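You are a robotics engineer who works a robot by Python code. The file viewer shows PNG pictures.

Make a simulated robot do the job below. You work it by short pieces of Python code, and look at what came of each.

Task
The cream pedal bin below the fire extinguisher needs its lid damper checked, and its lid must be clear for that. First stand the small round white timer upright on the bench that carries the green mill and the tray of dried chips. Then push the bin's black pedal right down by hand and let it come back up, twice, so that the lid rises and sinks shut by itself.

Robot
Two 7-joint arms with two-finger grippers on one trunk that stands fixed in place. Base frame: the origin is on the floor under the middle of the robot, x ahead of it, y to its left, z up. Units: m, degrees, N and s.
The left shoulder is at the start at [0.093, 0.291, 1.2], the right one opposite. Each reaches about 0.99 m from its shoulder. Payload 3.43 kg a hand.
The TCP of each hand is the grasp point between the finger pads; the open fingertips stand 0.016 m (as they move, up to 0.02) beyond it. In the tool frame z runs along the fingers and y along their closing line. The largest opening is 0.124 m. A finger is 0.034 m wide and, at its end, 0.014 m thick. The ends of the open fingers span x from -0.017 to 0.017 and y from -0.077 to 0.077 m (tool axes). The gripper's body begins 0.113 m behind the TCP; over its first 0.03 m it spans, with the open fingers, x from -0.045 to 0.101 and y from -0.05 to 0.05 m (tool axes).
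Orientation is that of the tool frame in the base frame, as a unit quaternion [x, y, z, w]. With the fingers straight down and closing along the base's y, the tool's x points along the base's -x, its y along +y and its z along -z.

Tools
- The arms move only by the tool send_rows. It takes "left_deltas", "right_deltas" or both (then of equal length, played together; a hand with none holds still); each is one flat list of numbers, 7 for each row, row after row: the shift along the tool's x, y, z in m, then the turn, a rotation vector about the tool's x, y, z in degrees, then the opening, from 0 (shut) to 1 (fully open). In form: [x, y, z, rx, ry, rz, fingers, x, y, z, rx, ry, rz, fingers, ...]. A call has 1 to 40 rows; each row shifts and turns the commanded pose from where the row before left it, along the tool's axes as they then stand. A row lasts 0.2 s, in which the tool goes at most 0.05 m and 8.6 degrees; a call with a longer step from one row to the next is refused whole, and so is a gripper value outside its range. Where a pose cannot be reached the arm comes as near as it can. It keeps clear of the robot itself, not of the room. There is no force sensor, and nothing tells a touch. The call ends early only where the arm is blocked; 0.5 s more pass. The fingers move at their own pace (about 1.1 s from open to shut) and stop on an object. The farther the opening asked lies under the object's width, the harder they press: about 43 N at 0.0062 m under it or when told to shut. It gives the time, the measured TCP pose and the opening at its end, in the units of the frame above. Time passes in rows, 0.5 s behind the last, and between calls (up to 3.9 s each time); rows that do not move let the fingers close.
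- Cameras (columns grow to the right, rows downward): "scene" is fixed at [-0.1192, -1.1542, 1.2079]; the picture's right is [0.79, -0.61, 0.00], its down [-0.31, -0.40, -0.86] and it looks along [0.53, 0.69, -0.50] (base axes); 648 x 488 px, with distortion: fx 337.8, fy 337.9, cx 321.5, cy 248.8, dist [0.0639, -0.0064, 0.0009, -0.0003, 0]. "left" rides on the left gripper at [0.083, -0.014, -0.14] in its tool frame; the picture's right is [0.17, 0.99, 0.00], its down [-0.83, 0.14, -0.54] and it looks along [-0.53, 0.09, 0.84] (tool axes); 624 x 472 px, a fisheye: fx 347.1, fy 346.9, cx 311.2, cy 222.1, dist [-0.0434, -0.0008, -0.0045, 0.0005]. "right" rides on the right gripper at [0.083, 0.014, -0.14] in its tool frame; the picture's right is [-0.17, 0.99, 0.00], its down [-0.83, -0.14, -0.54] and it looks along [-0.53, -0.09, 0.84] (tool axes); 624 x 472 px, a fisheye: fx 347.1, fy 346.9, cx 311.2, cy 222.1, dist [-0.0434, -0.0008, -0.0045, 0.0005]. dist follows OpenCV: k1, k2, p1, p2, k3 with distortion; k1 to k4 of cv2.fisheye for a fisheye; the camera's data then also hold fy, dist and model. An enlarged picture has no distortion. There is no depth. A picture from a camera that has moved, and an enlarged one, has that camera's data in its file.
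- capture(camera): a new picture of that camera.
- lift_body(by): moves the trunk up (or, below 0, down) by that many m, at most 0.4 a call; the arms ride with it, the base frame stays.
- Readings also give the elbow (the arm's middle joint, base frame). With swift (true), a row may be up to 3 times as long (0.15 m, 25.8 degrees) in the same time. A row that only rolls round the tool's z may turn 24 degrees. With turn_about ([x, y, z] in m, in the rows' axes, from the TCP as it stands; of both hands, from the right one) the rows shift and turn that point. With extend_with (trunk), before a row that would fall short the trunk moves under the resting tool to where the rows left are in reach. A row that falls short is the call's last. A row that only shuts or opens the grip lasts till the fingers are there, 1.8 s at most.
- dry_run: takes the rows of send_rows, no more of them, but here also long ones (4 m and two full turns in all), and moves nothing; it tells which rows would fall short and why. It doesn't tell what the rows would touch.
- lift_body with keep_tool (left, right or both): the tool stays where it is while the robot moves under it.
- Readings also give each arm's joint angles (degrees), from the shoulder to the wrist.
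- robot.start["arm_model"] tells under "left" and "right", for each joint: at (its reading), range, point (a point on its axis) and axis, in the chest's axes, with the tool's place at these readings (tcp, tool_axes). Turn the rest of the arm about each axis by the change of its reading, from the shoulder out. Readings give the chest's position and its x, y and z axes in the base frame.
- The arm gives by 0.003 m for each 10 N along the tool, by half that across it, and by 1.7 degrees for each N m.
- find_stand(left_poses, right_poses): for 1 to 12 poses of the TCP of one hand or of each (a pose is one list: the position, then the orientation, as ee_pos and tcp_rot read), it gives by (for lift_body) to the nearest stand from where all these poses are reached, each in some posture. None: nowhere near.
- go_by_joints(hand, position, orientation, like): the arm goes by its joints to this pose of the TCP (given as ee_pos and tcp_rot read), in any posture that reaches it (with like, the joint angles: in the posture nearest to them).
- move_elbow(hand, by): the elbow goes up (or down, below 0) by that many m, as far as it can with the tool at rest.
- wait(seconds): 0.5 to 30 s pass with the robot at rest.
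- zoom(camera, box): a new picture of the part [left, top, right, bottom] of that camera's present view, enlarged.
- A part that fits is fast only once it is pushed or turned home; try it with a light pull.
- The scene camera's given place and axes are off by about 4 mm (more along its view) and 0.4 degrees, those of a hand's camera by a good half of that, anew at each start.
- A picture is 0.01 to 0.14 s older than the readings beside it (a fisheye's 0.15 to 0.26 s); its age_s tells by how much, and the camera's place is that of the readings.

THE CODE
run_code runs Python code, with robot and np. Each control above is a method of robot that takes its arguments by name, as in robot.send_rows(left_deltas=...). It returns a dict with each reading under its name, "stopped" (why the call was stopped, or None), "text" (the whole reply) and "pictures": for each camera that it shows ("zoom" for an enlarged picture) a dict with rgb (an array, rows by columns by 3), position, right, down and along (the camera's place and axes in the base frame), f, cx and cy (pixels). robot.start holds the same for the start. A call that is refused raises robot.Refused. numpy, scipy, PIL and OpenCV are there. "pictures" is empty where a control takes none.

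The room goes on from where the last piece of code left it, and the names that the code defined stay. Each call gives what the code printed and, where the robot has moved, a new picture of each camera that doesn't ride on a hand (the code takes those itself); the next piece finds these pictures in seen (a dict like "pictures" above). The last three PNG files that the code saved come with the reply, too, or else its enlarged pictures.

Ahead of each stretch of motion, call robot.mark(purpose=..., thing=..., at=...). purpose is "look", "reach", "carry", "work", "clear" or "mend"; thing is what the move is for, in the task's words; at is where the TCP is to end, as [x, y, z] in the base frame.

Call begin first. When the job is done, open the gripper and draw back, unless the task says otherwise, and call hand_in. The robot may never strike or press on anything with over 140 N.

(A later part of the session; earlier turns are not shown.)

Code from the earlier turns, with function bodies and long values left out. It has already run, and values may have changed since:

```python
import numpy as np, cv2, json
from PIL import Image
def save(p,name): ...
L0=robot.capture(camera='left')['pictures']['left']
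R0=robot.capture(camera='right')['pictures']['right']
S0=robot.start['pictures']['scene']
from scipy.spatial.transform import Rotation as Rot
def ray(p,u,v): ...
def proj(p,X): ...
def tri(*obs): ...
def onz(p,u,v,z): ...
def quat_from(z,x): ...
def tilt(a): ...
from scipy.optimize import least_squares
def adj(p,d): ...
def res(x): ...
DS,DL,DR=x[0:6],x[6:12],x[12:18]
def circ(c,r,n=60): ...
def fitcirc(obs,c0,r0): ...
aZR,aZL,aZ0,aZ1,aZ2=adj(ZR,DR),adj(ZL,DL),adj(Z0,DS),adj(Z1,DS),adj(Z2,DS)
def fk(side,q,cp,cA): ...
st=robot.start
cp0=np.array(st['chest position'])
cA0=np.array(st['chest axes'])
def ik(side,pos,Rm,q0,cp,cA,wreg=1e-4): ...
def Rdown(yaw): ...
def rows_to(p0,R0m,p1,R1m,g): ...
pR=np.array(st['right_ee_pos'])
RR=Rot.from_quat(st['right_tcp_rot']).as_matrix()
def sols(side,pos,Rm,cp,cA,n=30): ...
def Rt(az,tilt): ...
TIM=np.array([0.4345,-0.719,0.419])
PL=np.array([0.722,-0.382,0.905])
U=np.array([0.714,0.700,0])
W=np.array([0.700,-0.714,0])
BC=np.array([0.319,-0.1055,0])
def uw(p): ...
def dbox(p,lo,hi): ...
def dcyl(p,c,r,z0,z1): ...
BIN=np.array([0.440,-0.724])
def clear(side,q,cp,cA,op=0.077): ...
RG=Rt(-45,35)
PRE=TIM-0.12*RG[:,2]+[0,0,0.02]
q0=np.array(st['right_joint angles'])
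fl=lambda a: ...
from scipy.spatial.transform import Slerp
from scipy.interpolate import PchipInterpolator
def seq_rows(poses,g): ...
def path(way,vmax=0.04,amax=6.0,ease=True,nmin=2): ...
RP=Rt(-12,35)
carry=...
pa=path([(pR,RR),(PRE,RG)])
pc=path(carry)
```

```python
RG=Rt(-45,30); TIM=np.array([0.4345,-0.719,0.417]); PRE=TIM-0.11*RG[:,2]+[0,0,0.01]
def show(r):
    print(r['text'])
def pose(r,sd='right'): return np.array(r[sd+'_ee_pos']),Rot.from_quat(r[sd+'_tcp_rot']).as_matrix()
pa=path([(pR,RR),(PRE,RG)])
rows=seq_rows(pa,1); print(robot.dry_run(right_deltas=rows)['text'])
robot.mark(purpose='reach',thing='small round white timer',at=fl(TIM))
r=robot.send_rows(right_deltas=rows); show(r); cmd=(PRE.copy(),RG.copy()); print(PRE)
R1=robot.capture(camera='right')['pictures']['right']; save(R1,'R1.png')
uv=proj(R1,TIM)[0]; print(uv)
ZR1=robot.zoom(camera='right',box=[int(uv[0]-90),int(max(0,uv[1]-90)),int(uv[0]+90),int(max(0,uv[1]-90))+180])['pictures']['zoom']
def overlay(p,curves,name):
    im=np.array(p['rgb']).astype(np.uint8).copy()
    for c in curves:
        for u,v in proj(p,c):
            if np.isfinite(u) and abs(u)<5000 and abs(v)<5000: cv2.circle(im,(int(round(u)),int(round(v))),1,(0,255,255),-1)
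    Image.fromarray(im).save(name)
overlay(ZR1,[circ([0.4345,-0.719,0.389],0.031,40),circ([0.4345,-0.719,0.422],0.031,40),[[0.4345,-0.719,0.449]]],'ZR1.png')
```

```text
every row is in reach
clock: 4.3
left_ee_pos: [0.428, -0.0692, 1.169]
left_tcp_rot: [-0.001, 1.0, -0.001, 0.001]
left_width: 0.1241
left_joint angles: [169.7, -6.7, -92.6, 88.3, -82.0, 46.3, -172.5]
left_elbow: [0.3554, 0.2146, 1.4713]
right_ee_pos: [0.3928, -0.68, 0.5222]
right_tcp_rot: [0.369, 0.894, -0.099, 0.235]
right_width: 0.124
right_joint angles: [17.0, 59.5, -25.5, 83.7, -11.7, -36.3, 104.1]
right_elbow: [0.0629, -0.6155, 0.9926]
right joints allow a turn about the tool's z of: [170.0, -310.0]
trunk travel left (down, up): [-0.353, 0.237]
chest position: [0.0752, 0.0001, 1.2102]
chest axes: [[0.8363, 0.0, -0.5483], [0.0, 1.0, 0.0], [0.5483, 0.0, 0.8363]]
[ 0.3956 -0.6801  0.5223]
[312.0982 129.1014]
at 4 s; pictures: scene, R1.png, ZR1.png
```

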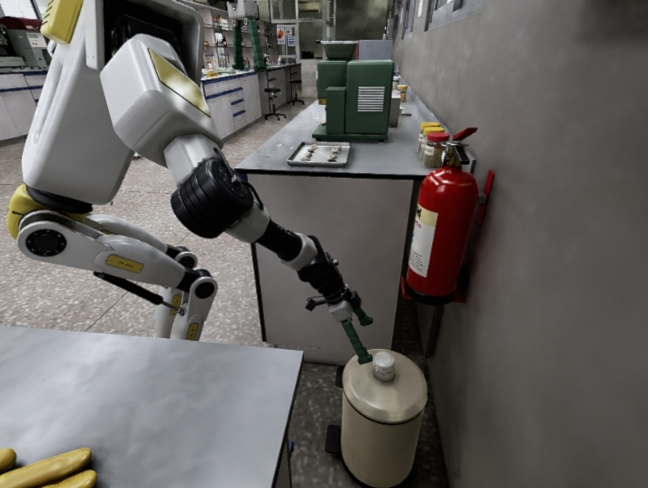

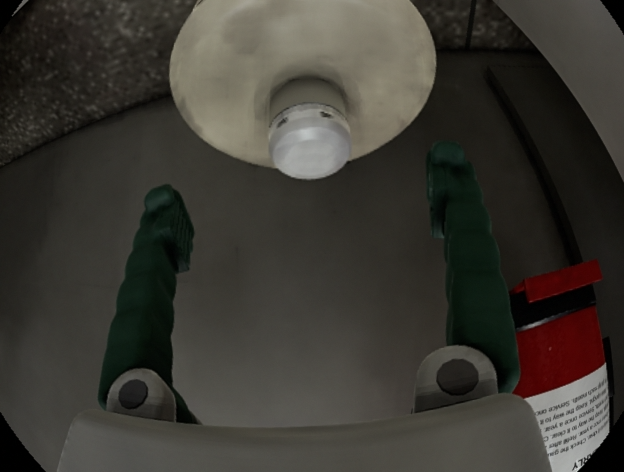

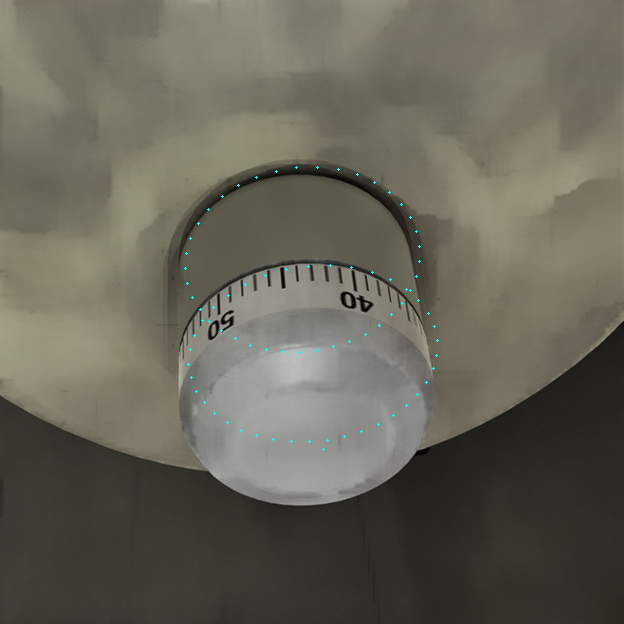

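```python
seam=[(182,345),(200,310),(240,277),(303,261),(360,272),(400,300),(422,330)]
ft=fitcirc([(ZR1,seam),(aZ1,[(226,255),(245,285),(275,305),(316,313),(360,305),(390,287),(403,262)])],[0.435,-0.718,0.42],0.03); print(ft)
pts_=np.array([onz(ZR1,u,v,0.422) for u,v in seam])
s=least_squares(lambda c:np.linalg.norm(pts_[:,:2]-c,axis=1)-0.031,[0.4345,-0.719]); print(s.x,s.fun)
TIM=np.array([*(0.5*(s.x+ft[0][:2])),0.416]); print(TIM)
p,Rm=pose(r)
rows=seq_rows(path([(p,Rm),(TIM,RG)],vmax=0.03),1)
r=robot.send_rows(right_deltas=rows); show(r)
R2=robot.capture(camera='right')['pictures']['right']; save(R2,'R2.png')
Z=robot.zoom(camera='scene',box=[335,310,435,400])['pictures']['zoom']; save(Z,'Z.png')
```

```text
(array([ 0.4319, -0.7192,  0.4236,  0.0308]), np.float64(0.001854147096933309))
[ 0.4318 -0.7204] [-0.001  -0.0006  0.0006  0.001  -0.0001 -0.0011 -0.0003]
[ 0.4319 -0.7198  0.416 ]
clock: 6.0
left_ee_pos: [0.4279, -0.0692, 1.169]
left_tcp_rot: [-0.002, 1.0, -0.001, 0.001]
left_width: 0.1241
left_joint angles: [169.5, -6.7, -92.7, 88.4, -81.9, 46.1, -172.4]
left_elbow: [0.3554, 0.2146, 1.4713]
right_ee_pos: [0.4333, -0.7188, 0.4161]
right_tcp_rot: [0.369, 0.893, -0.098, 0.24]
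right_width: 0.124
right_joint angles: [39.0, 42.1, -34.1, 41.6, -7.9, -16.8, 87.7]
right_elbow: [0.1473, -0.5347, 0.9073]
right joints allow a turn about the tool's z of: [290.0, -340.0]
trunk travel left (down, up): [-0.353, 0.237]
chest position: [0.0763, -0.0004, 1.2113]
chest axes: [[0.837, 0.0, -0.5473], [0.0, 1.0, 0.0], [0.5473, 0.0, 0.837]]
at 6 s; pictures: scene, R2.png, Z.png
```

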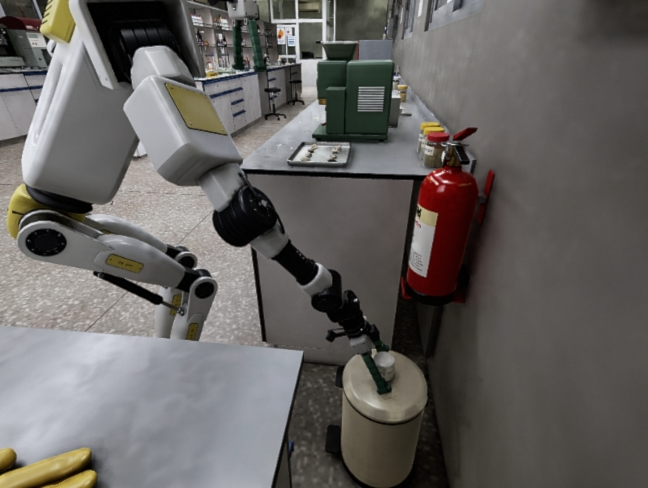

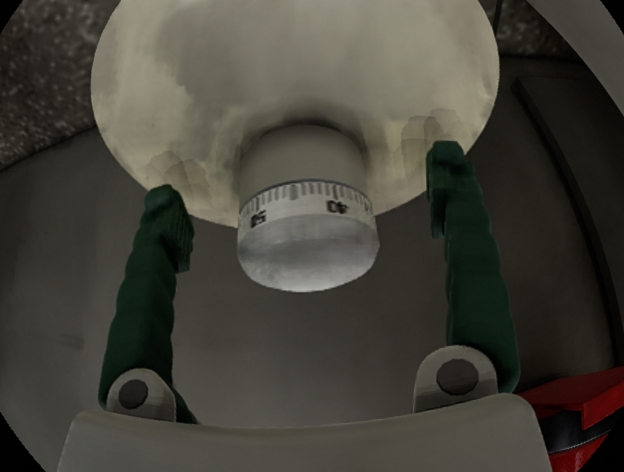

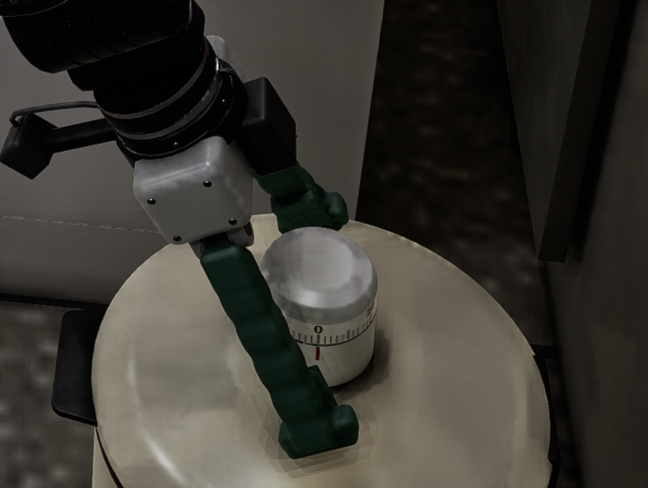

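```python
G=0.44
r=robot.send_rows(right_deltas=[0,0,0,0,0,0,G]); show(r)
R3=robot.capture(camera='right')['pictures']['right']; save(R3,'R3.png')
Z=robot.zoom(camera='scene',box=[335,310,435,400])['pictures']['zoom']; save(Z,'Z.png')
pg,Rg=pose(r)
def yawed(a): return Rot.from_euler('z',a,degrees=True).as_matrix()@Rg
PL=np.array([0.722,-0.382,0.8745+(pg[2]-0.389)])
carry=[(pg,Rg),(pg+[-0.003,0.008,0.07],Rg),(np.array([0.47,-0.56,0.76]),yawed(22)),(np.array([0.545,-0.475,0.945]),yawed(48)),(np.array([0.66,-0.41,0.965]),yawed(55)),(PL+[0,0,0.03],yawed(55))]
pc=path(carry); rows=seq_rows(pc,G); print(len(pc),robot.dry_run(right_deltas=rows)['text'])
for p_,R_ in pc: print(p_,uw(p_))
```

```text
clock: 7.5
left_ee_pos: [0.4279, -0.0693, 1.169]
left_tcp_rot: [-0.002, 1.0, -0.001, 0.001]
left_width: 0.1241
left_joint angles: [169.5, -6.7, -92.7, 88.4, -81.9, 46.1, -172.4]
left_elbow: [0.3554, 0.2146, 1.4713]
right_ee_pos: [0.4353, -0.7185, 0.4154]
right_tcp_rot: [0.371, 0.891, -0.098, 0.24]
right_width: 0.062
right_joint angles: [38.8, 42.1, -33.9, 42.0, -7.9, -17.3, 88.0]
right_elbow: [0.1473, -0.5347, 0.9073]
right joints allow a turn about the tool's z of: [290.0, -340.0]
trunk travel left (down, up): [-0.353, 0.237]
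chest position: [0.0763, -0.0004, 1.2113]
chest axes: [[0.8369, 0.0, -0.5473], [0.0, 1.0, 0.0], [0.5473, 0.0, 0.8369]]
24 every row is in reach
[ 0.4353 -0.7185  0.4154] [-0.3461  0.5191  0.4154]
[ 0.4344 -0.7177  0.429 ] [-0.3461  0.5179  0.429 ]
[ 0.4329 -0.7147  0.4579] [-0.3451  0.5147  0.4579]
[ 0.4324 -0.7087  0.4947] [-0.3413  0.51    0.4947]
[ 0.4335 -0.6981  0.5299] [-0.333   0.5033  0.5299]
[ 0.4361 -0.6827  0.5642] [-0.3204  0.4941  0.5642]
[ 0.4399 -0.6637  0.5977] [-0.3045  0.4832  0.5977]
[ 0.4447 -0.6425  0.6306] [-0.2862  0.4714  0.6306]
[ 0.4503 -0.6203  0.6632] [-0.2666  0.4595  0.6632]
[ 0.4566 -0.5982  0.6957] [-0.2466  0.4481  0.6957]
[ 0.4633 -0.5775  0.7282] [-0.2274  0.438   0.7282]
[ 0.4702 -0.5595  0.761 ] [-0.2098  0.43    0.761 ]
[ 0.4784 -0.5438  0.7975] [-0.193   0.4245  0.7975]
[ 0.4888 -0.5292  0.8376] [-0.1754  0.4213  0.8376]
[ 0.5013 -0.5149  0.877 ] [-0.1564  0.4199  0.877 ]
[ 0.5161 -0.5005  0.9112] [-0.1357  0.42    0.9112]
[ 0.5331 -0.4852  0.9361] [-0.1129  0.421   0.9361]
[ 0.5533 -0.4685  0.9484] [-0.0868  0.4232  0.9484]
[ 0.5838 -0.4495  0.9565] [-0.0517  0.4309  0.9565]
[ 0.6205 -0.4298  0.9624] [-0.0118  0.4426  0.9624]
[ 0.6563 -0.4118  0.965 ] [0.0264 0.4548 0.965 ]
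[ 0.688  -0.3967  0.9563] [0.0596 0.4662 0.9563]
[ 0.7113 -0.3865  0.9398] [0.0834 0.4752 0.9398]
[ 0.722  -0.382   0.9309] [0.0942 0.4795 0.9309]
at 8 s; pictures: scene, R3.png, Z.png
```

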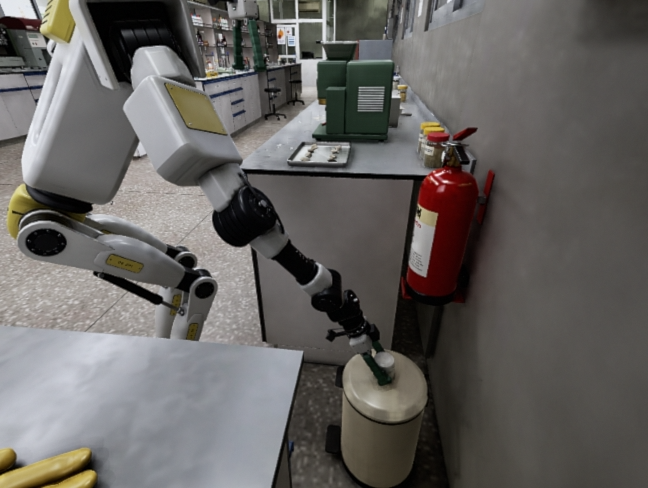

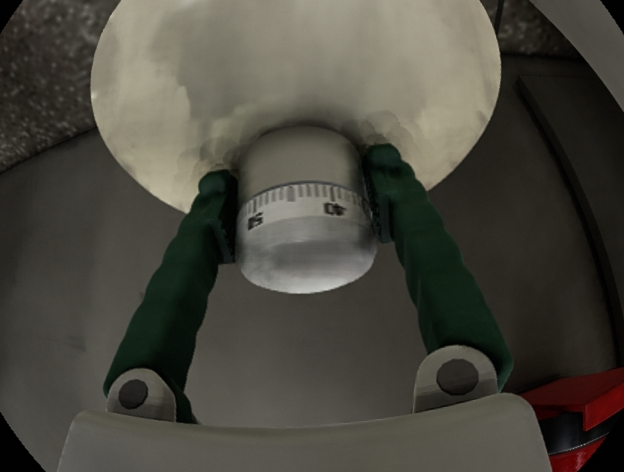

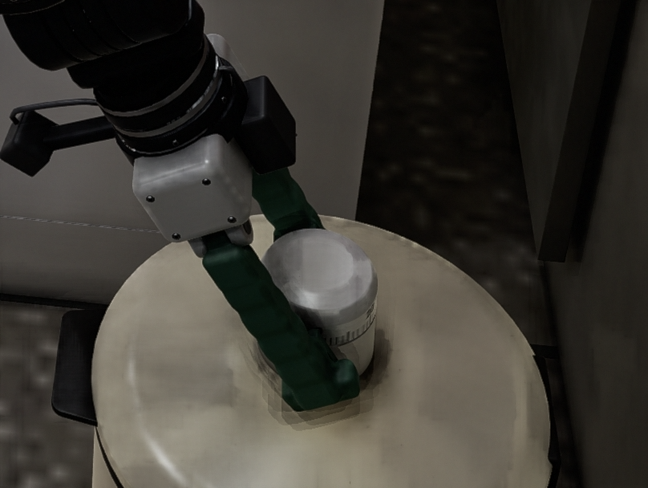

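```python
robot.mark(purpose='carry',thing='small round white timer',at=fl(PL))
r=robot.send_rows(right_deltas=rows); show(r)
R4=robot.capture(camera='right')['pictures']['right']; save(R4,'R4.png')
L4=robot.capture(camera='left')['pictures']['left']; save(L4,'L4.png')
Z4=robot.zoom(camera='scene',box=[335,105,445,187])['pictures']['zoom']; save(Z4,'Z4.png')
```

```text
clock: 13.1
left_ee_pos: [0.4282, -0.0694, 1.1688]
left_tcp_rot: [-0.002, 1.0, -0.001, 0.0]
left_width: 0.1241
left_joint angles: [169.6, -6.7, -92.7, 88.4, -81.9, 46.1, -172.4]
left_elbow: [0.3554, 0.2146, 1.4713]
right_ee_pos: [0.7201, -0.3822, 0.9308]
right_tcp_rot: [-0.083, 0.962, 0.024, 0.26]
right_width: 0.062
right_joint angles: [117.3, 53.9, -78.0, 95.0, -70.5, -17.4, 116.3]
right_elbow: [0.345, -0.582, 1.1815]
right joints allow a turn about the tool's z of: [60.0, -300.0]
trunk travel left (down, up): [-0.353, 0.237]
chest position: [0.0766, -0.0007, 1.2108]
chest axes: [[0.8366, 0.0002, -0.5477], [-0.0001, 1.0, 0.0002], [0.5477, -0.0001, 0.8366]]
at 13 s; pictures: scene, R4.png, L4.png, Z4.png
```

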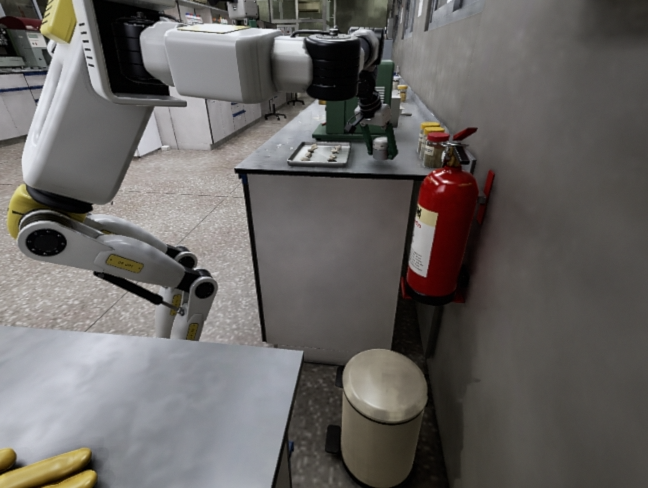

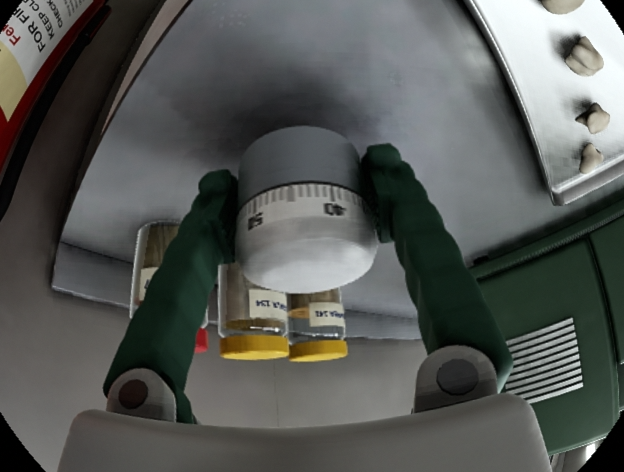

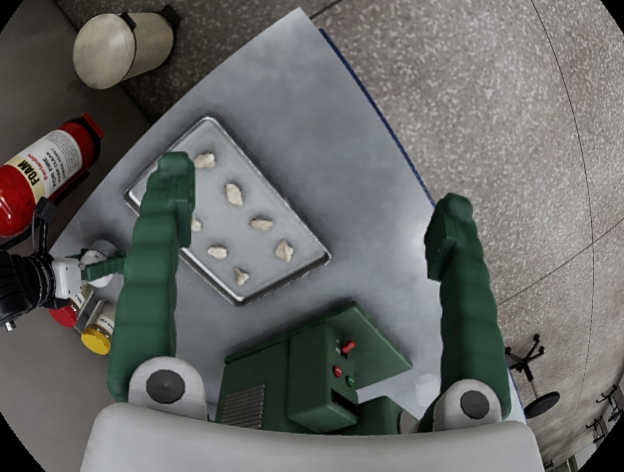

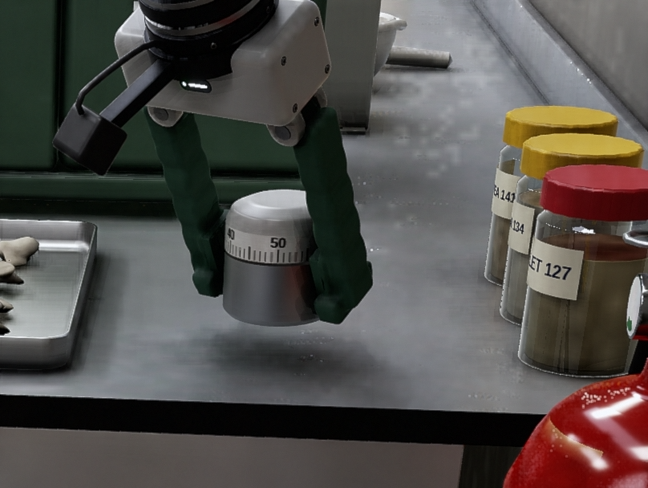

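```python
aZ4=adj(Z4,DS); aR0=adj(R0,DR); aL0=adj(L0,DL)
def plane(p,a,b):
    o,d1=ray(p,*a); _,d2=ray(p,*b); n=np.cross(d1,d2); return o,n/np.linalg.norm(n)
def hit(pl,p,u,v):
    o,d=ray(p,u,v); return o+d*((pl[0]-o)@pl[1])/(d@pl[1])
pl=plane(aZ4,(0,395),(540,417))
for uv in[(230,59),(160,116),(100,181),(60,236)]: print('L',hit(pl,aL0,*uv))
for uv in[(130,75),(100,140),(160,25)]: print('R4',hit(pl,R4,*uv))
p,Rm=pose(r)
for zb in(0.898,0.904,0.91): 
    c=proj(aZ4,circ([p[0],p[1],zb],0.030)); print(zb,c[:,1].max(),c[:,0].min(),c[:,0].max())
print('timer base in hand',fitcirc([(aZ4,[(224,310),(240,321),(275,326),(305,323)]),(R4,[(247,150),(270,132),(302,126),(335,131),(356,150)])],[p[0],p[1],0.9],0.03))
```

```text
L [ 0.3961 -0.1812  0.8746]
L [ 0.481 -0.274  0.876]
L [ 0.596  -0.3897  0.8757]
L [ 0.7318 -0.5213  0.8741]
R4 [ 0.6689 -0.4671  0.8763]
R4 [ 0.7124 -0.5058  0.8751]
R4 [ 0.6441 -0.4443  0.8769]
0.898 330.3440712445505 224.33274839634808 332.7143864377073
0.904 319.41920046794974 225.10583602686617 333.7867178243017
0.91 308.4339919530021 225.88308018146492 334.8648617297215
timer base in hand (array([ 0.7175, -0.3839,  0.9007,  0.0274]), np.float64(0.0028422800772325008))
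at 13 s; pictures: none, as the robot has not moved
```

```python
p,Rm=pose(r)
poses=[(p+[0,0,-d],Rm) for d in(0,0.010,0.019,0.025,0.029)]
r=robot.send_rows(right_deltas=seq_rows(poses,G)); print(r['right_ee_pos'],r['right_tcp_rot'],r['right_width'],r['stopped'],poses[-1][0])
R5=robot.capture(camera='right')['pictures']['right']; save(R5,'R5.png')
Z5=robot.zoom(camera='scene',box=[335,105,445,187])['pictures']['zoom']; save(Z5,'Z5.png')
```

```text
[0.7195, -0.3801, 0.9067] [-0.083, 0.961, 0.025, 0.261] 0.062 None [ 0.7201 -0.3822  0.9018]
at 14 s; pictures: scene, R5.png, Z5.png
```

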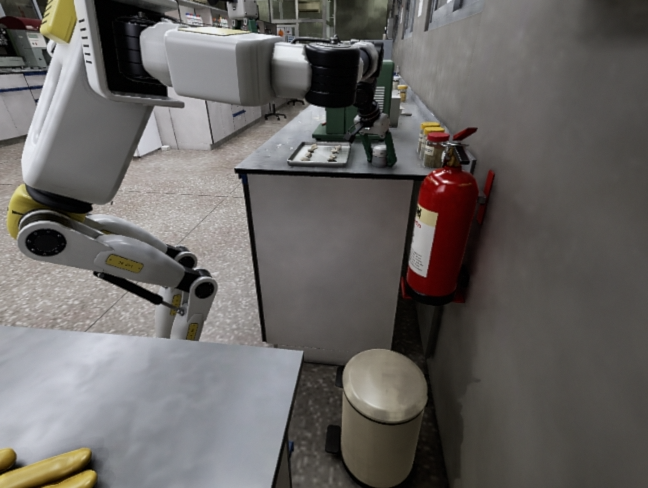

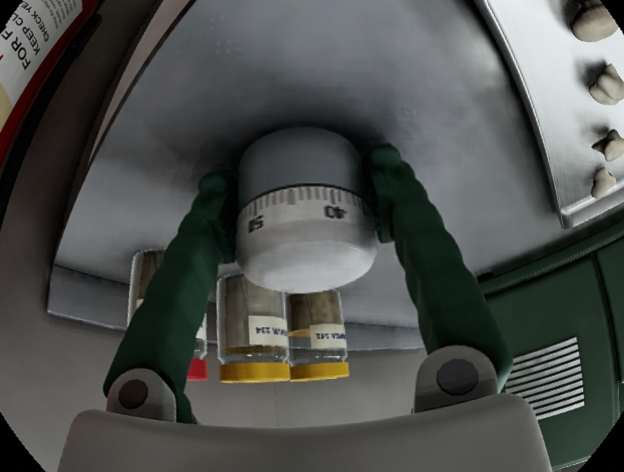

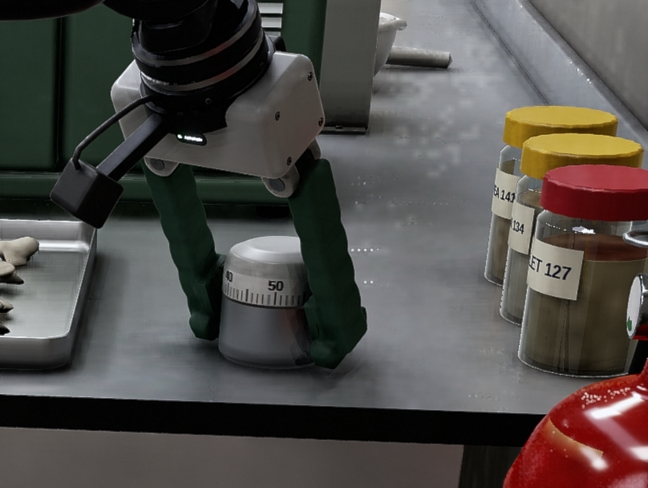

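```python
pc0=poses[-1][0].copy(); Rc0=Rm.copy()
back=pc0+[0,0,0.004]-0.095*Rc0[:,2]
ps=[(pc0,Rc0),(pc0+[0,0,0.004],Rc0),(pc0+[0,0,0.004],Rc0),(pc0+[0,0,0.004],Rc0)]+path([(pc0+[0,0,0.004],Rc0),(back,Rc0)],vmax=0.04)[1:]
rows_rel=seq_rows(ps,0.8); print(len(ps),robot.dry_run(right_deltas=rows_rel)['text'])
robot.mark(purpose='clear',thing='small round white timer',at=fl(back))
r=robot.send_rows(right_deltas=rows_rel); show(r)
R6=robot.capture(camera='right')['pictures']['right']; save(R6,'R6.png')
Z6=robot.zoom(camera='scene',box=[335,105,445,187])['pictures']['zoom']; save(Z6,'Z6.png')
```

```text
9 every row is in reach
clock: 16.4
left_ee_pos: [0.4281, -0.0693, 1.1686]
left_tcp_rot: [-0.001, 1.0, -0.001, 0.0]
left_width: 0.1241
left_joint angles: [168.9, -6.6, -92.7, 88.8, -81.6, 45.7, -172.0]
left_elbow: [0.3559, 0.2145, 1.477]
right_ee_pos: [0.6721, -0.3901, 0.9894]
right_tcp_rot: [-0.083, 0.962, 0.021, 0.258]
right_width: 0.0991
right_joint angles: [127.4, 59.4, -82.9, 105.9, -75.5, -12.7, 124.6]
right_elbow: [0.3153, -0.6096, 1.2239]
right joints allow a turn about the tool's z of: [50.0, -300.0]
trunk travel left (down, up): [-0.353, 0.237]
chest position: [0.0763, -0.0004, 1.2145]
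chest axes: [[0.8385, 0.0, -0.5449], [0.0, 1.0, 0.0], [0.5449, 0.0, 0.8385]]
at 16 s; pictures: scene, R6.png, Z6.png
```

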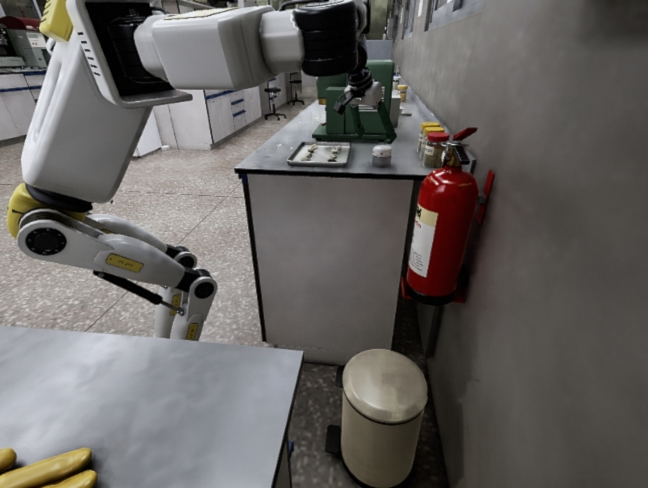

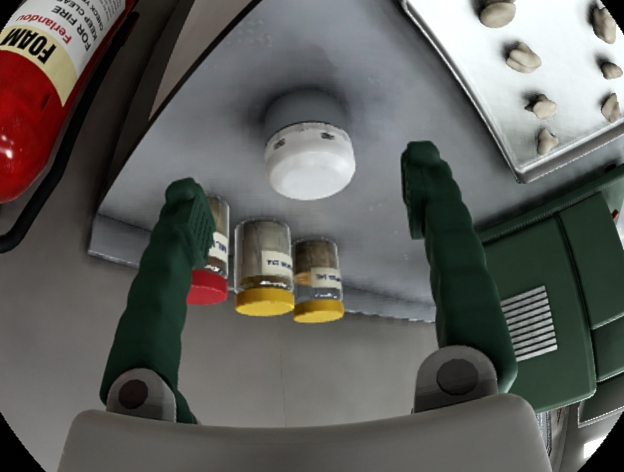

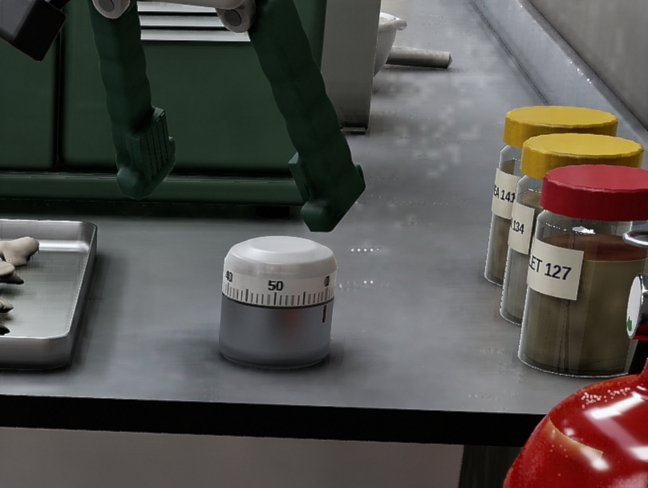

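```python
pr,Rr=pose(r); pl_,Rl=pose(r,'left')
PED=np.array([0.3334,-0.618,0.040]); n=np.array([-0.725,0.689,0]); azp=np.degrees(np.arctan2(-n[1],-n[0])); print(azp)
RPD=Rt(azp,22)
HOV=np.array([*(PED+0.06*n)[:2],0.56])
wayR=[(pr,Rr),(np.array([0.54,-0.48,0.96]),Rt(8,29)),(np.array([0.43,-0.55,0.78]),Rt(-15,26)),(HOV,RPD)]
pR_=path(wayR); print(len(pR_),robot.dry_run(right_deltas=seq_rows(pR_,0))['text'])
for tgt,az,tl in[([0.40,0.28,1.05],0,20),([0.40,0.28,1.05],20,20),([0.42,0.28,1.08],0,0),([0.42,0.28,1.0],0,30),([0.42,0.28,1.05],-20,20)]:
    pL_=path([(pl_,Rl),(np.array(tgt),Rt(az,tl))])
    print(tgt,az,tl,len(pL_),robot.dry_run(left_deltas=seq_rows(pL_,1))['text'])
    q=np.array(r['left_joint angles'])
    for p_,R_ in pL_[1:]: q,e=ik('left',p_,R_,q,cp0,cA0,1e-3)
    print('   ',q.round(0),e,fk('left',q,cp0,cA0)[2][3])
def chest(dz,k=51):
    a=np.radians(33.2-k*dz); return cp0+[0,0,dz],np.array([[np.cos(a),0,-np.sin(a)],[0,1,0],[np.sin(a),0,np.cos(a)]])
for dz in(-0.28,-0.31,-0.34):
    cp,cA=chest(dz); q,e=ik('right',PED+0.005*n+[0,0,-0.02],RPD,[50,40,-30,40,-10,-20,90],cp,cA); print(dz,q.round(0),e,clear('right',q,cp,cA,0.014))
```

```text
-43.54158234148129
20 every row is in reach
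[0.4, 0.28, 1.05] 0 20 13 left hand would fall short: row 9, 10, 11, 12 (row 9: joint 1, 4 at its end (1 is at the shoulder); short by 0.02 m and 1.0 degrees; the last pose is in reach with the trunk moved by -0.25 m; with extend_with the robot looks for a place from which the rows are in reach)
    [ 170.   46. -105.  144.  -78.   20. -172.] 0.044379867196545214 [0.2974 0.5449 1.4056]
[0.4, 0.28, 1.05] 20 20 13 left hand would fall short: row 9, 10, 11, 12 (row 9: joint 1, 4 at its end (1 is at the shoulder); short by 0.006 m and 1.0 degrees; the last pose is in reach with the trunk moved by -0.15 m; with extend_with the robot looks for a place from which the rows are in reach)
    [ 170.   39. -105.  144.  -81.   21. -149.] 0.03816820736957874 [0.3166 0.5087 1.4259]
[0.42, 0.28, 1.08] 0 0 13 left hand would fall short: row 9, 10, 11, 12 (row 9: joint 1, 7 at its end (1 is at the shoulder); short by 0.013 m and 0.0 degrees; the last pose is in reach with the trunk moved by -0.1 m; with extend_with the robot looks for a place from which the rows are in reach)
    [ 170.   43. -104.  139.  -79.   34. -172.] 0.03602497008944895 [0.3044 0.532  1.4138]
[0.42, 0.28, 1.0] 0 30 13 left hand would fall short: row 8, 9, 10, 11, 12 (row 8: joint 1, 4 at its end (1 is at the shoulder); short by 0.017 m and 1.0 degrees; the last pose is in reach with the trunk moved by 0.2 m; with extend_with the robot looks for a place from which the rows are in reach)
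    [ 170.   41. -122.  144.  -67.   -1. -172.] 0.07026984189528065 [0.3162 0.5222 1.4126]
[0.42, 0.28, 1.05] -20 20 13 left hand would fall short: row 8, 9, 10, 11, 12 (row 8: joint 1, 7 at its end (1 is at the shoulder); short by 0.006 m and 1.0 degrees; the last pose is in reach with the trunk moved by -0.15 m; with extend_with the robot looks for a place from which the rows are in reach)
    [ 164.   36.  -98.  144.  -80.   17. -172.] 0.08774769452200293 [0.3454 0.4923 1.4103]
-0.28 [ 53.  28. -37.  23.  -4.  -7.  83.] 1.3038719200107914e-07 {'bench': np.float64(0.233), 'near': np.float64(0.3), 'ext': np.float64(0.371), 'wall': np.float64(0.357), 'bin': np.float64(0.007)}
-0.31 [ 46.  35. -34.  44.  -5. -17.  87.] 9.271543875416985e-09 {'bench': np.float64(0.231), 'near': np.float64(0.234), 'ext': np.float64(0.379), 'wall': np.float64(0.357), 'bin': np.float64(0.007)}
-0.34 [ 43.  40. -33.  56.  -6. -23.  90.] 2.9587501738615254e-08 {'bench': np.float64(0.231), 'near': np.float64(0.197), 'ext': np.float64(0.382), 'wall': np.float64(0.357), 'bin': np.float64(0.007)}
at 16 s; pictures: scene
```

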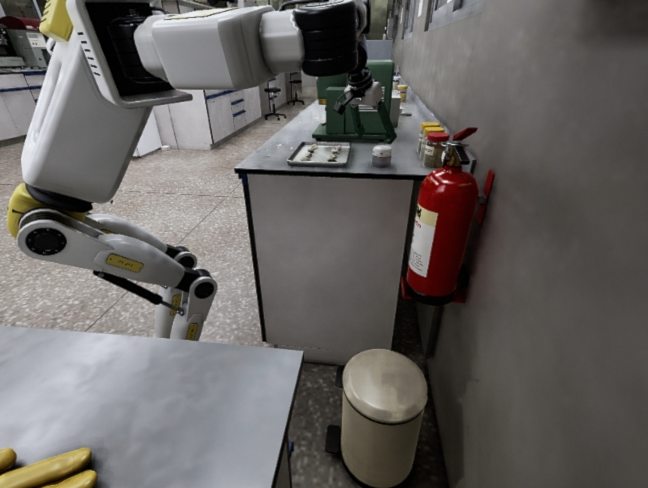

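```python
for tgt,az,tl in[([0.47,0.34,1.0],20,0),([0.47,0.34,1.0],20,12),([0.46,0.32,0.95],25,10),([0.48,0.36,1.05],20,5)]:
    pL_=path([(pl_,Rl),(np.array(tgt),Rt(az,tl))])
    print(tgt,uw(tgt),az,tl,len(pL_),robot.dry_run(left_deltas=seq_rows(pL_,1))['text'])
    q=np.array(r['left_joint angles'])
    for p_,R_ in pL_[1:]: q,e=ik('left',p_,R_,q,cp0,cA0,1e-3)
    print('   ',q.round(0),e,fk('left',q,cp0,cA0)[2][3], min(clear('left',ik('left',p_,R_,q,cp0,cA0,1e-3)[0],cp0,cA0)['bench'] for p_,R_ in pL_))
    cp,cA=chest(-0.31); q2,e=ik('left',np.array(tgt)+[0,0,-0.31],Rt(az,tl),q,cp,cA,1e-3); print('    low',q2.round(0),e,clear('left',q2,cp,cA)['bench'])
```

```text
[0.47, 0.34, 1.0] [ 0.4197 -0.2124  1.    ] 20 0 15 left hand would fall short: row 13, 14 (row 13: joint 1, 7 at its end (1 is at the shoulder); short by 0.02 m and 1.0 degrees; the last pose is in reach with the trunk moved by -0.2 m; with extend_with the robot looks for a place from which the rows are in reach)
    [ 170.   46. -128.  129.  -70.   21. -172.] 0.018451892371903436 [0.3022 0.5502 1.3937] 0.165
    low [ 170.   51. -107.  128.  -84.   18. -172.] 0.026838011092962778 0.128
[0.47, 0.34, 1.0] [ 0.4197 -0.2124  1.    ] 20 12 15 every row is in reach
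    [ 160.   52. -110.  136.  -83.   10. -169.] 2.675768883774381e-07 [0.3082 0.5765 1.344 ] 0.167
    low [ 170.   54. -106.  135.  -84.    8. -171.] 0.01895592863858422 0.127
[0.46, 0.32, 0.95] [ 0.3985 -0.2051  0.95  ] 25 10 15 every row is in reach
    [ 151.   49. -109.  137.  -82.    4. -159.] 2.655263856153981e-07 [0.3417 0.5614 1.3165] 0.129
    low [ 165.   49. -106.  136.  -84.    4. -160.] 9.168065394464852e-07 0.126
[0.48, 0.36, 1.05] [ 0.4408 -0.2197  1.05  ] 20 5 15 left hand would fall short: row 12, 13, 14 (row 12: joint 1, 7 at its end (1 is at the shoulder); short by 0.033 m and 1.0 degrees; the last pose is in reach with the trunk moved by -0.15 m; with extend_with the robot looks for a place from which the rows are in reach)
    [ 170.   50. -117.  130.  -82.   21. -172.] 0.02857824667357488 [0.2871 0.5674 1.3856] 0.204
    low [ 170.   55. -103.  130.  -84.   14. -172.] 0.06517751117013935 0.116
at 16 s; pictures: scene
```

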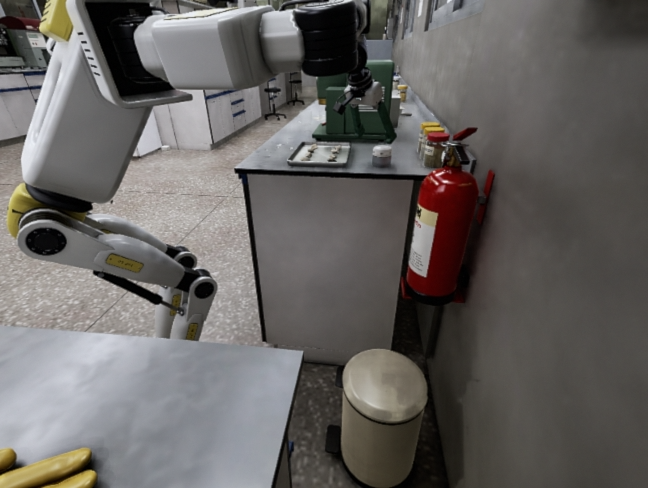

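```python
LT=np.array([0.45,0.33,0.94]); pL_=path([(pl_,Rl),(np.array([0.45,0.16,1.06]),Rt(15,6)),(LT,Rt(28,10))],vmax=0.03)
N=max(len(pL_),len(pR_)); pad=lambda P:P+[P[-1]]*(N-len(P))
rl,rr=seq_rows(pad(pL_),1),seq_rows(pad(pR_),0)
d=robot.dry_run(left_deltas=rl,right_deltas=rr)['text']; print(len(pL_),len(pR_),d)
q=np.array(r['right_joint angles']); mins={}
for p_,R_ in pR_:
    q,e=ik('right',p_,R_,q,cp0,cA0,1e-3)
    for k,v in clear('right',q,cp0,cA0,0.06).items(): mins[k]=min(mins.get(k,9),float(v))
print(mins)
if 'every row' in d and min(mins.values())>0.04:
    robot.mark(purpose='reach',thing="bin's black pedal",at=fl(PED+0.005*n+[0,0,0.025]))
    r=robot.send_rows(left_deltas=rl,right_deltas=rr); show(r)
    R7=robot.capture(camera='right')['pictures']['right']; save(R7,'R7.png')
    L7=robot.capture(camera='left')['pictures']['left']; save(L7,'L7.png')
```

```text
19 20 every row is in reach
{'bench': 0.084, 'near': 0.236, 'ext': 0.088, 'wall': 0.237, 'bin': 0.195}
clock: 20.7
left_ee_pos: [0.4501, 0.3284, 0.942]
left_tcp_rot: [-0.241, 0.967, 0.022, 0.085]
left_width: 0.1241
left_joint angles: [153.9, 49.0, -115.9, 138.8, -78.2, 2.2, -155.6]
left_elbow: [0.333, 0.5661, 1.332]
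right_ee_pos: [0.2926, -0.5743, 0.5575]
right_tcp_rot: [0.364, 0.912, -0.068, 0.177]
right_width: 0.0
right_joint angles: [78.2, 76.1, -122.3, 107.5, 1.1, -44.2, 138.4]
right_elbow: [0.1627, -0.6582, 1.1036]
left joints allow a turn about the tool's z of: [10.0, -320.0]
right joints allow a turn about the tool's z of: [30.0, -310.0]
trunk travel left (down, up): [-0.358, 0.233]
chest position: [0.0769, 0.0004, 1.2121]
chest axes: [[0.8375, 0.0, -0.5464], [0.0, 1.0, -0.0001], [0.5464, 0.0001, 0.8375]]
at 21 s; pictures: scene, R7.png, L7.png
```

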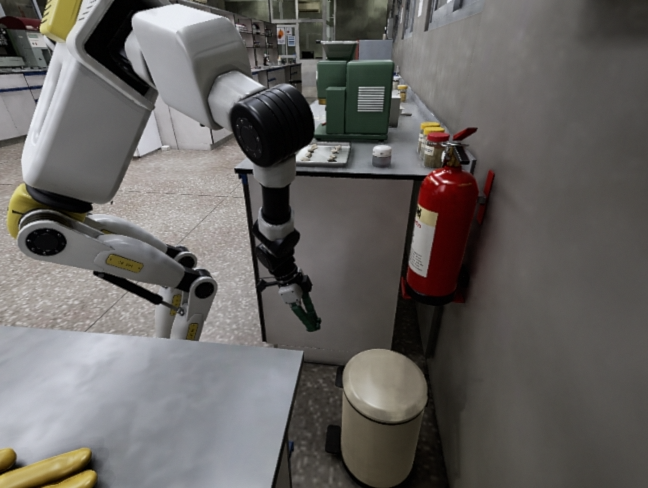

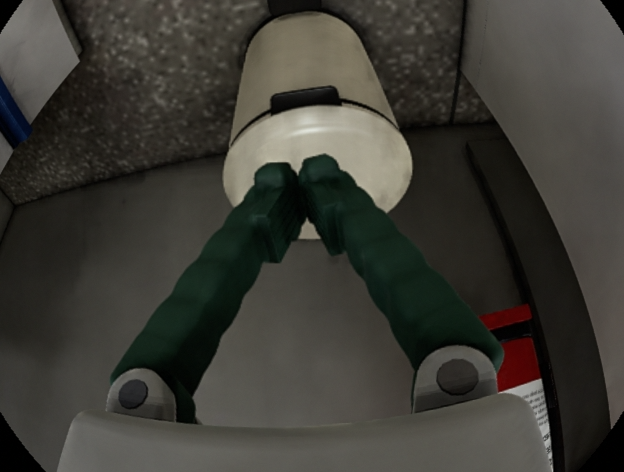

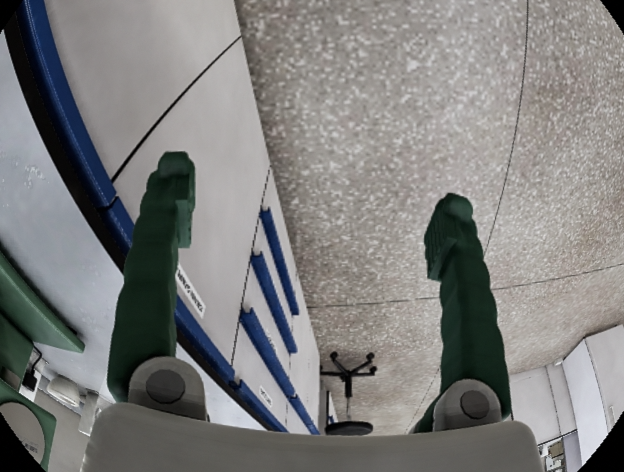

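```python
r=robot.lift_body(by=-0.2); show(r)
R8=robot.capture(camera='right')['pictures']['right']; save(R8,'R8.png')
```

```text
clock: 23.7
left_ee_pos: [0.454, 0.3287, 0.714]
left_tcp_rot: [-0.241, 0.969, 0.028, 0.054]
left_width: 0.1241
left_joint angles: [153.0, 51.6, -107.5, 143.9, -83.8, 1.1, -151.4]
left_elbow: [0.3882, 0.5748, 1.0855]
right_ee_pos: [0.2902, -0.5749, 0.3586]
right_tcp_rot: [0.364, 0.911, -0.071, 0.178]
right_width: 0.0
right_joint angles: [32.3, 78.3, -66.7, 109.5, 7.0, -44.8, 123.0]
right_elbow: [0.1339, -0.6611, 0.8939]
trunk travel left (down, up): [-0.158, 0.433]
chest position: [0.124, 0.0003, 1.0167]
chest axes: [[0.7357, 0.0, -0.6773], [0.0, 1.0, 0.0001], [0.6773, 0.0, 0.7357]]
at 24 s; pictures: scene, R8.png
```

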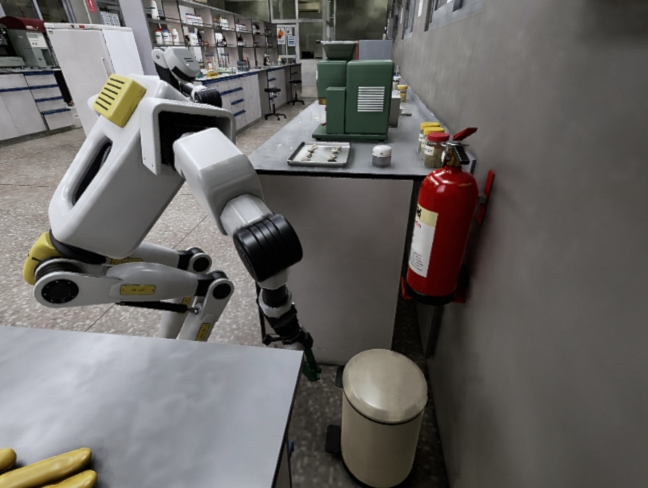

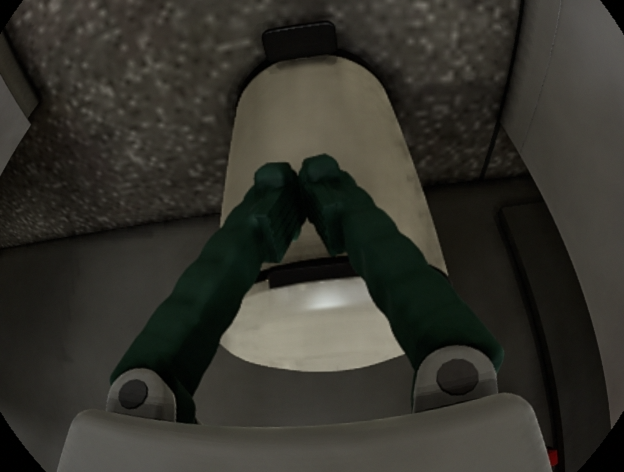

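```python
S8=seen['scene']
ZC=robot.zoom(camera='scene',box=[80,50,290,210])['pictures']['zoom']; aZC=adj(ZC,DS)
cp8=np.array(r['chest position']); cA8=np.array(r['chest axes'])
def ony(p,u,v,y):
    o,d=ray(p,u,v); return o+d*(y-o[1])/d[1]
aS=adj(S8,DS)
for uv in[(235,115),(232,140),(158,175),(155,103)]:
    for y in(-0.16,-0.22,-0.26):
        X=ony(aS,*uv,y); print(uv,X,cA8@(X-cp8))
overlay(aZC,[[cp8+cA8.T@np.array([x_,y_,z_]) for y_ in np.linspace(-0.22,0.22,23)] for x_,z_ in[(0.02,0),(0.12,0.07),(0.12,-0.08)]],'ZC.png')
def chest2(dz): 
    a=np.radians(42.6-47*dz); return cp8+[-0.24*dz,0,dz*0.98],np.array([[np.cos(a),0,-np.sin(a)],[0,1,0],[np.sin(a),0,np.cos(a)]])
for dz in(-0.05,-0.06,-0.07,-0.08,-0.09,-0.1,-0.12):
  for zt in (0.02,):
    cp,cA=chest2(dz); q,e=ik('right',np.r_[(PED+0.005*n)[:2],zt],RPD,[50,40,-30,40,-10,-20,90],cp,cA); print(dz,cp,q.round(0),round(e,4))
ZP=robot.zoom(camera='right',box=[240,0,360,100])['pictures']['zoom']; save(ZP,'ZP.png')
```

```text
(235, 115) [ 0.3211 -0.16    1.043 ] [ 0.1272 -0.1603  0.1528]
(235, 115) [ 0.2946 -0.22    1.0529] [ 0.101  -0.2203  0.1421]
(235, 115) [ 0.2769 -0.26    1.0595] [ 0.0835 -0.2603  0.135 ]
(232, 140) [ 0.3011 -0.16    0.9754] [ 0.1582 -0.1603  0.0896]
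(232, 140) [ 0.2758 -0.22    0.9894] [ 0.1301 -0.2203  0.0827]
(232, 140) [ 0.2589 -0.26    0.9987] [ 0.1114 -0.2603  0.0781]
(158, 175) [ 0.0772 -0.16    0.9114] [ 0.0368 -0.1603 -0.1091]
(158, 175) [ 0.0653 -0.22    0.9293] [ 0.0161 -0.2203 -0.104 ]
(158, 175) [ 0.0575 -0.26    0.9412] [ 0.0022 -0.2603 -0.1006]
(155, 103) [ 0.1142 -0.16    1.088 ] [-0.0555 -0.1603  0.0458]
(155, 103) [ 0.1001 -0.22    1.0952] [-0.0707 -0.2203  0.0416]
(155, 103) [ 0.0907 -0.26    1.1   ] [-0.0809 -0.2603  0.0388]
-0.05 [0.136  0.0003 0.9677] [ 50.  23. -34.  10.   0.   3.  79.] 0.0186
-0.06 [0.1384 0.0003 0.9579] [ 50.  23. -35.  10.  -0.   3.  80.] 0.0091
-0.07 [0.1408 0.0003 0.9481] [ 49.  25. -37.  14.   0.   2.  82.] 0.0
-0.08 [0.1432 0.0003 0.9383] [ 43.  29. -36.  29.   0.  -6.  85.] 0.0
-0.09 [0.1456 0.0003 0.9285] [ 41.  32. -35.  36.   0.  -9.  86.] 0.0
-0.1 [0.148  0.0003 0.9187] [ 38.  34. -35.  42.   0. -12.  87.] 0.0
-0.12 [0.1528 0.0003 0.8991] [ 35.  38. -34.  51.   1. -17.  89.] 0.0
at 24 s; pictures: ZC.png, ZP.png
```

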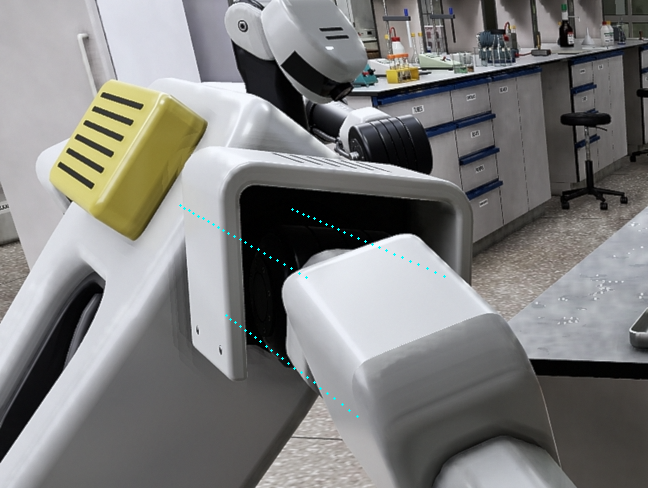

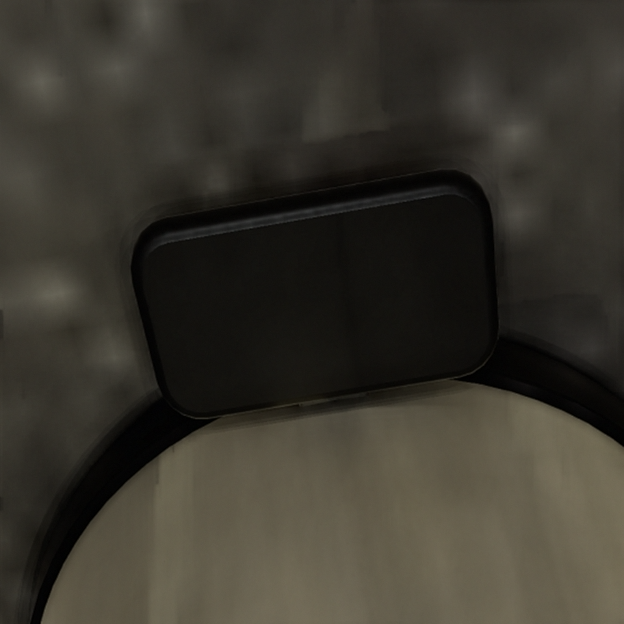

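```python
def inchest(p,cp,cA):
    q=dict(p); cA=np.array(cA)
    for k in('right','down','along'): q[k]=cA@np.array(p[k])
    q['position']=cA@(np.array(p['position'])-cp); return q
c0=inchest(adj(S0,DS),cp0,cA0); c8=inchest(aS,cp8,cA8); cZ=inchest(aZC,cp8,cA8)
im=Image.fromarray(np.array(S0['rgb']).astype(np.uint8)).crop((0,0,240,220)).resize((960,880),Image.LANCZOS)
im=Image.fromarray((255*(np.array(im)/255.)**0.7).astype(np.uint8)); im.save('c0.png')
ZD=robot.zoom(camera='scene',box=[30,40,300,300])['pictures']['zoom']; save(ZD,'ZD.png')
print(tri((c0,104,77),(cZ,243,379)))
```

```text
(array([-0.0466, -0.4076, -0.0876]), [0.0021, 0.0021])
at 24 s; pictures: c0.png, ZD.png
```

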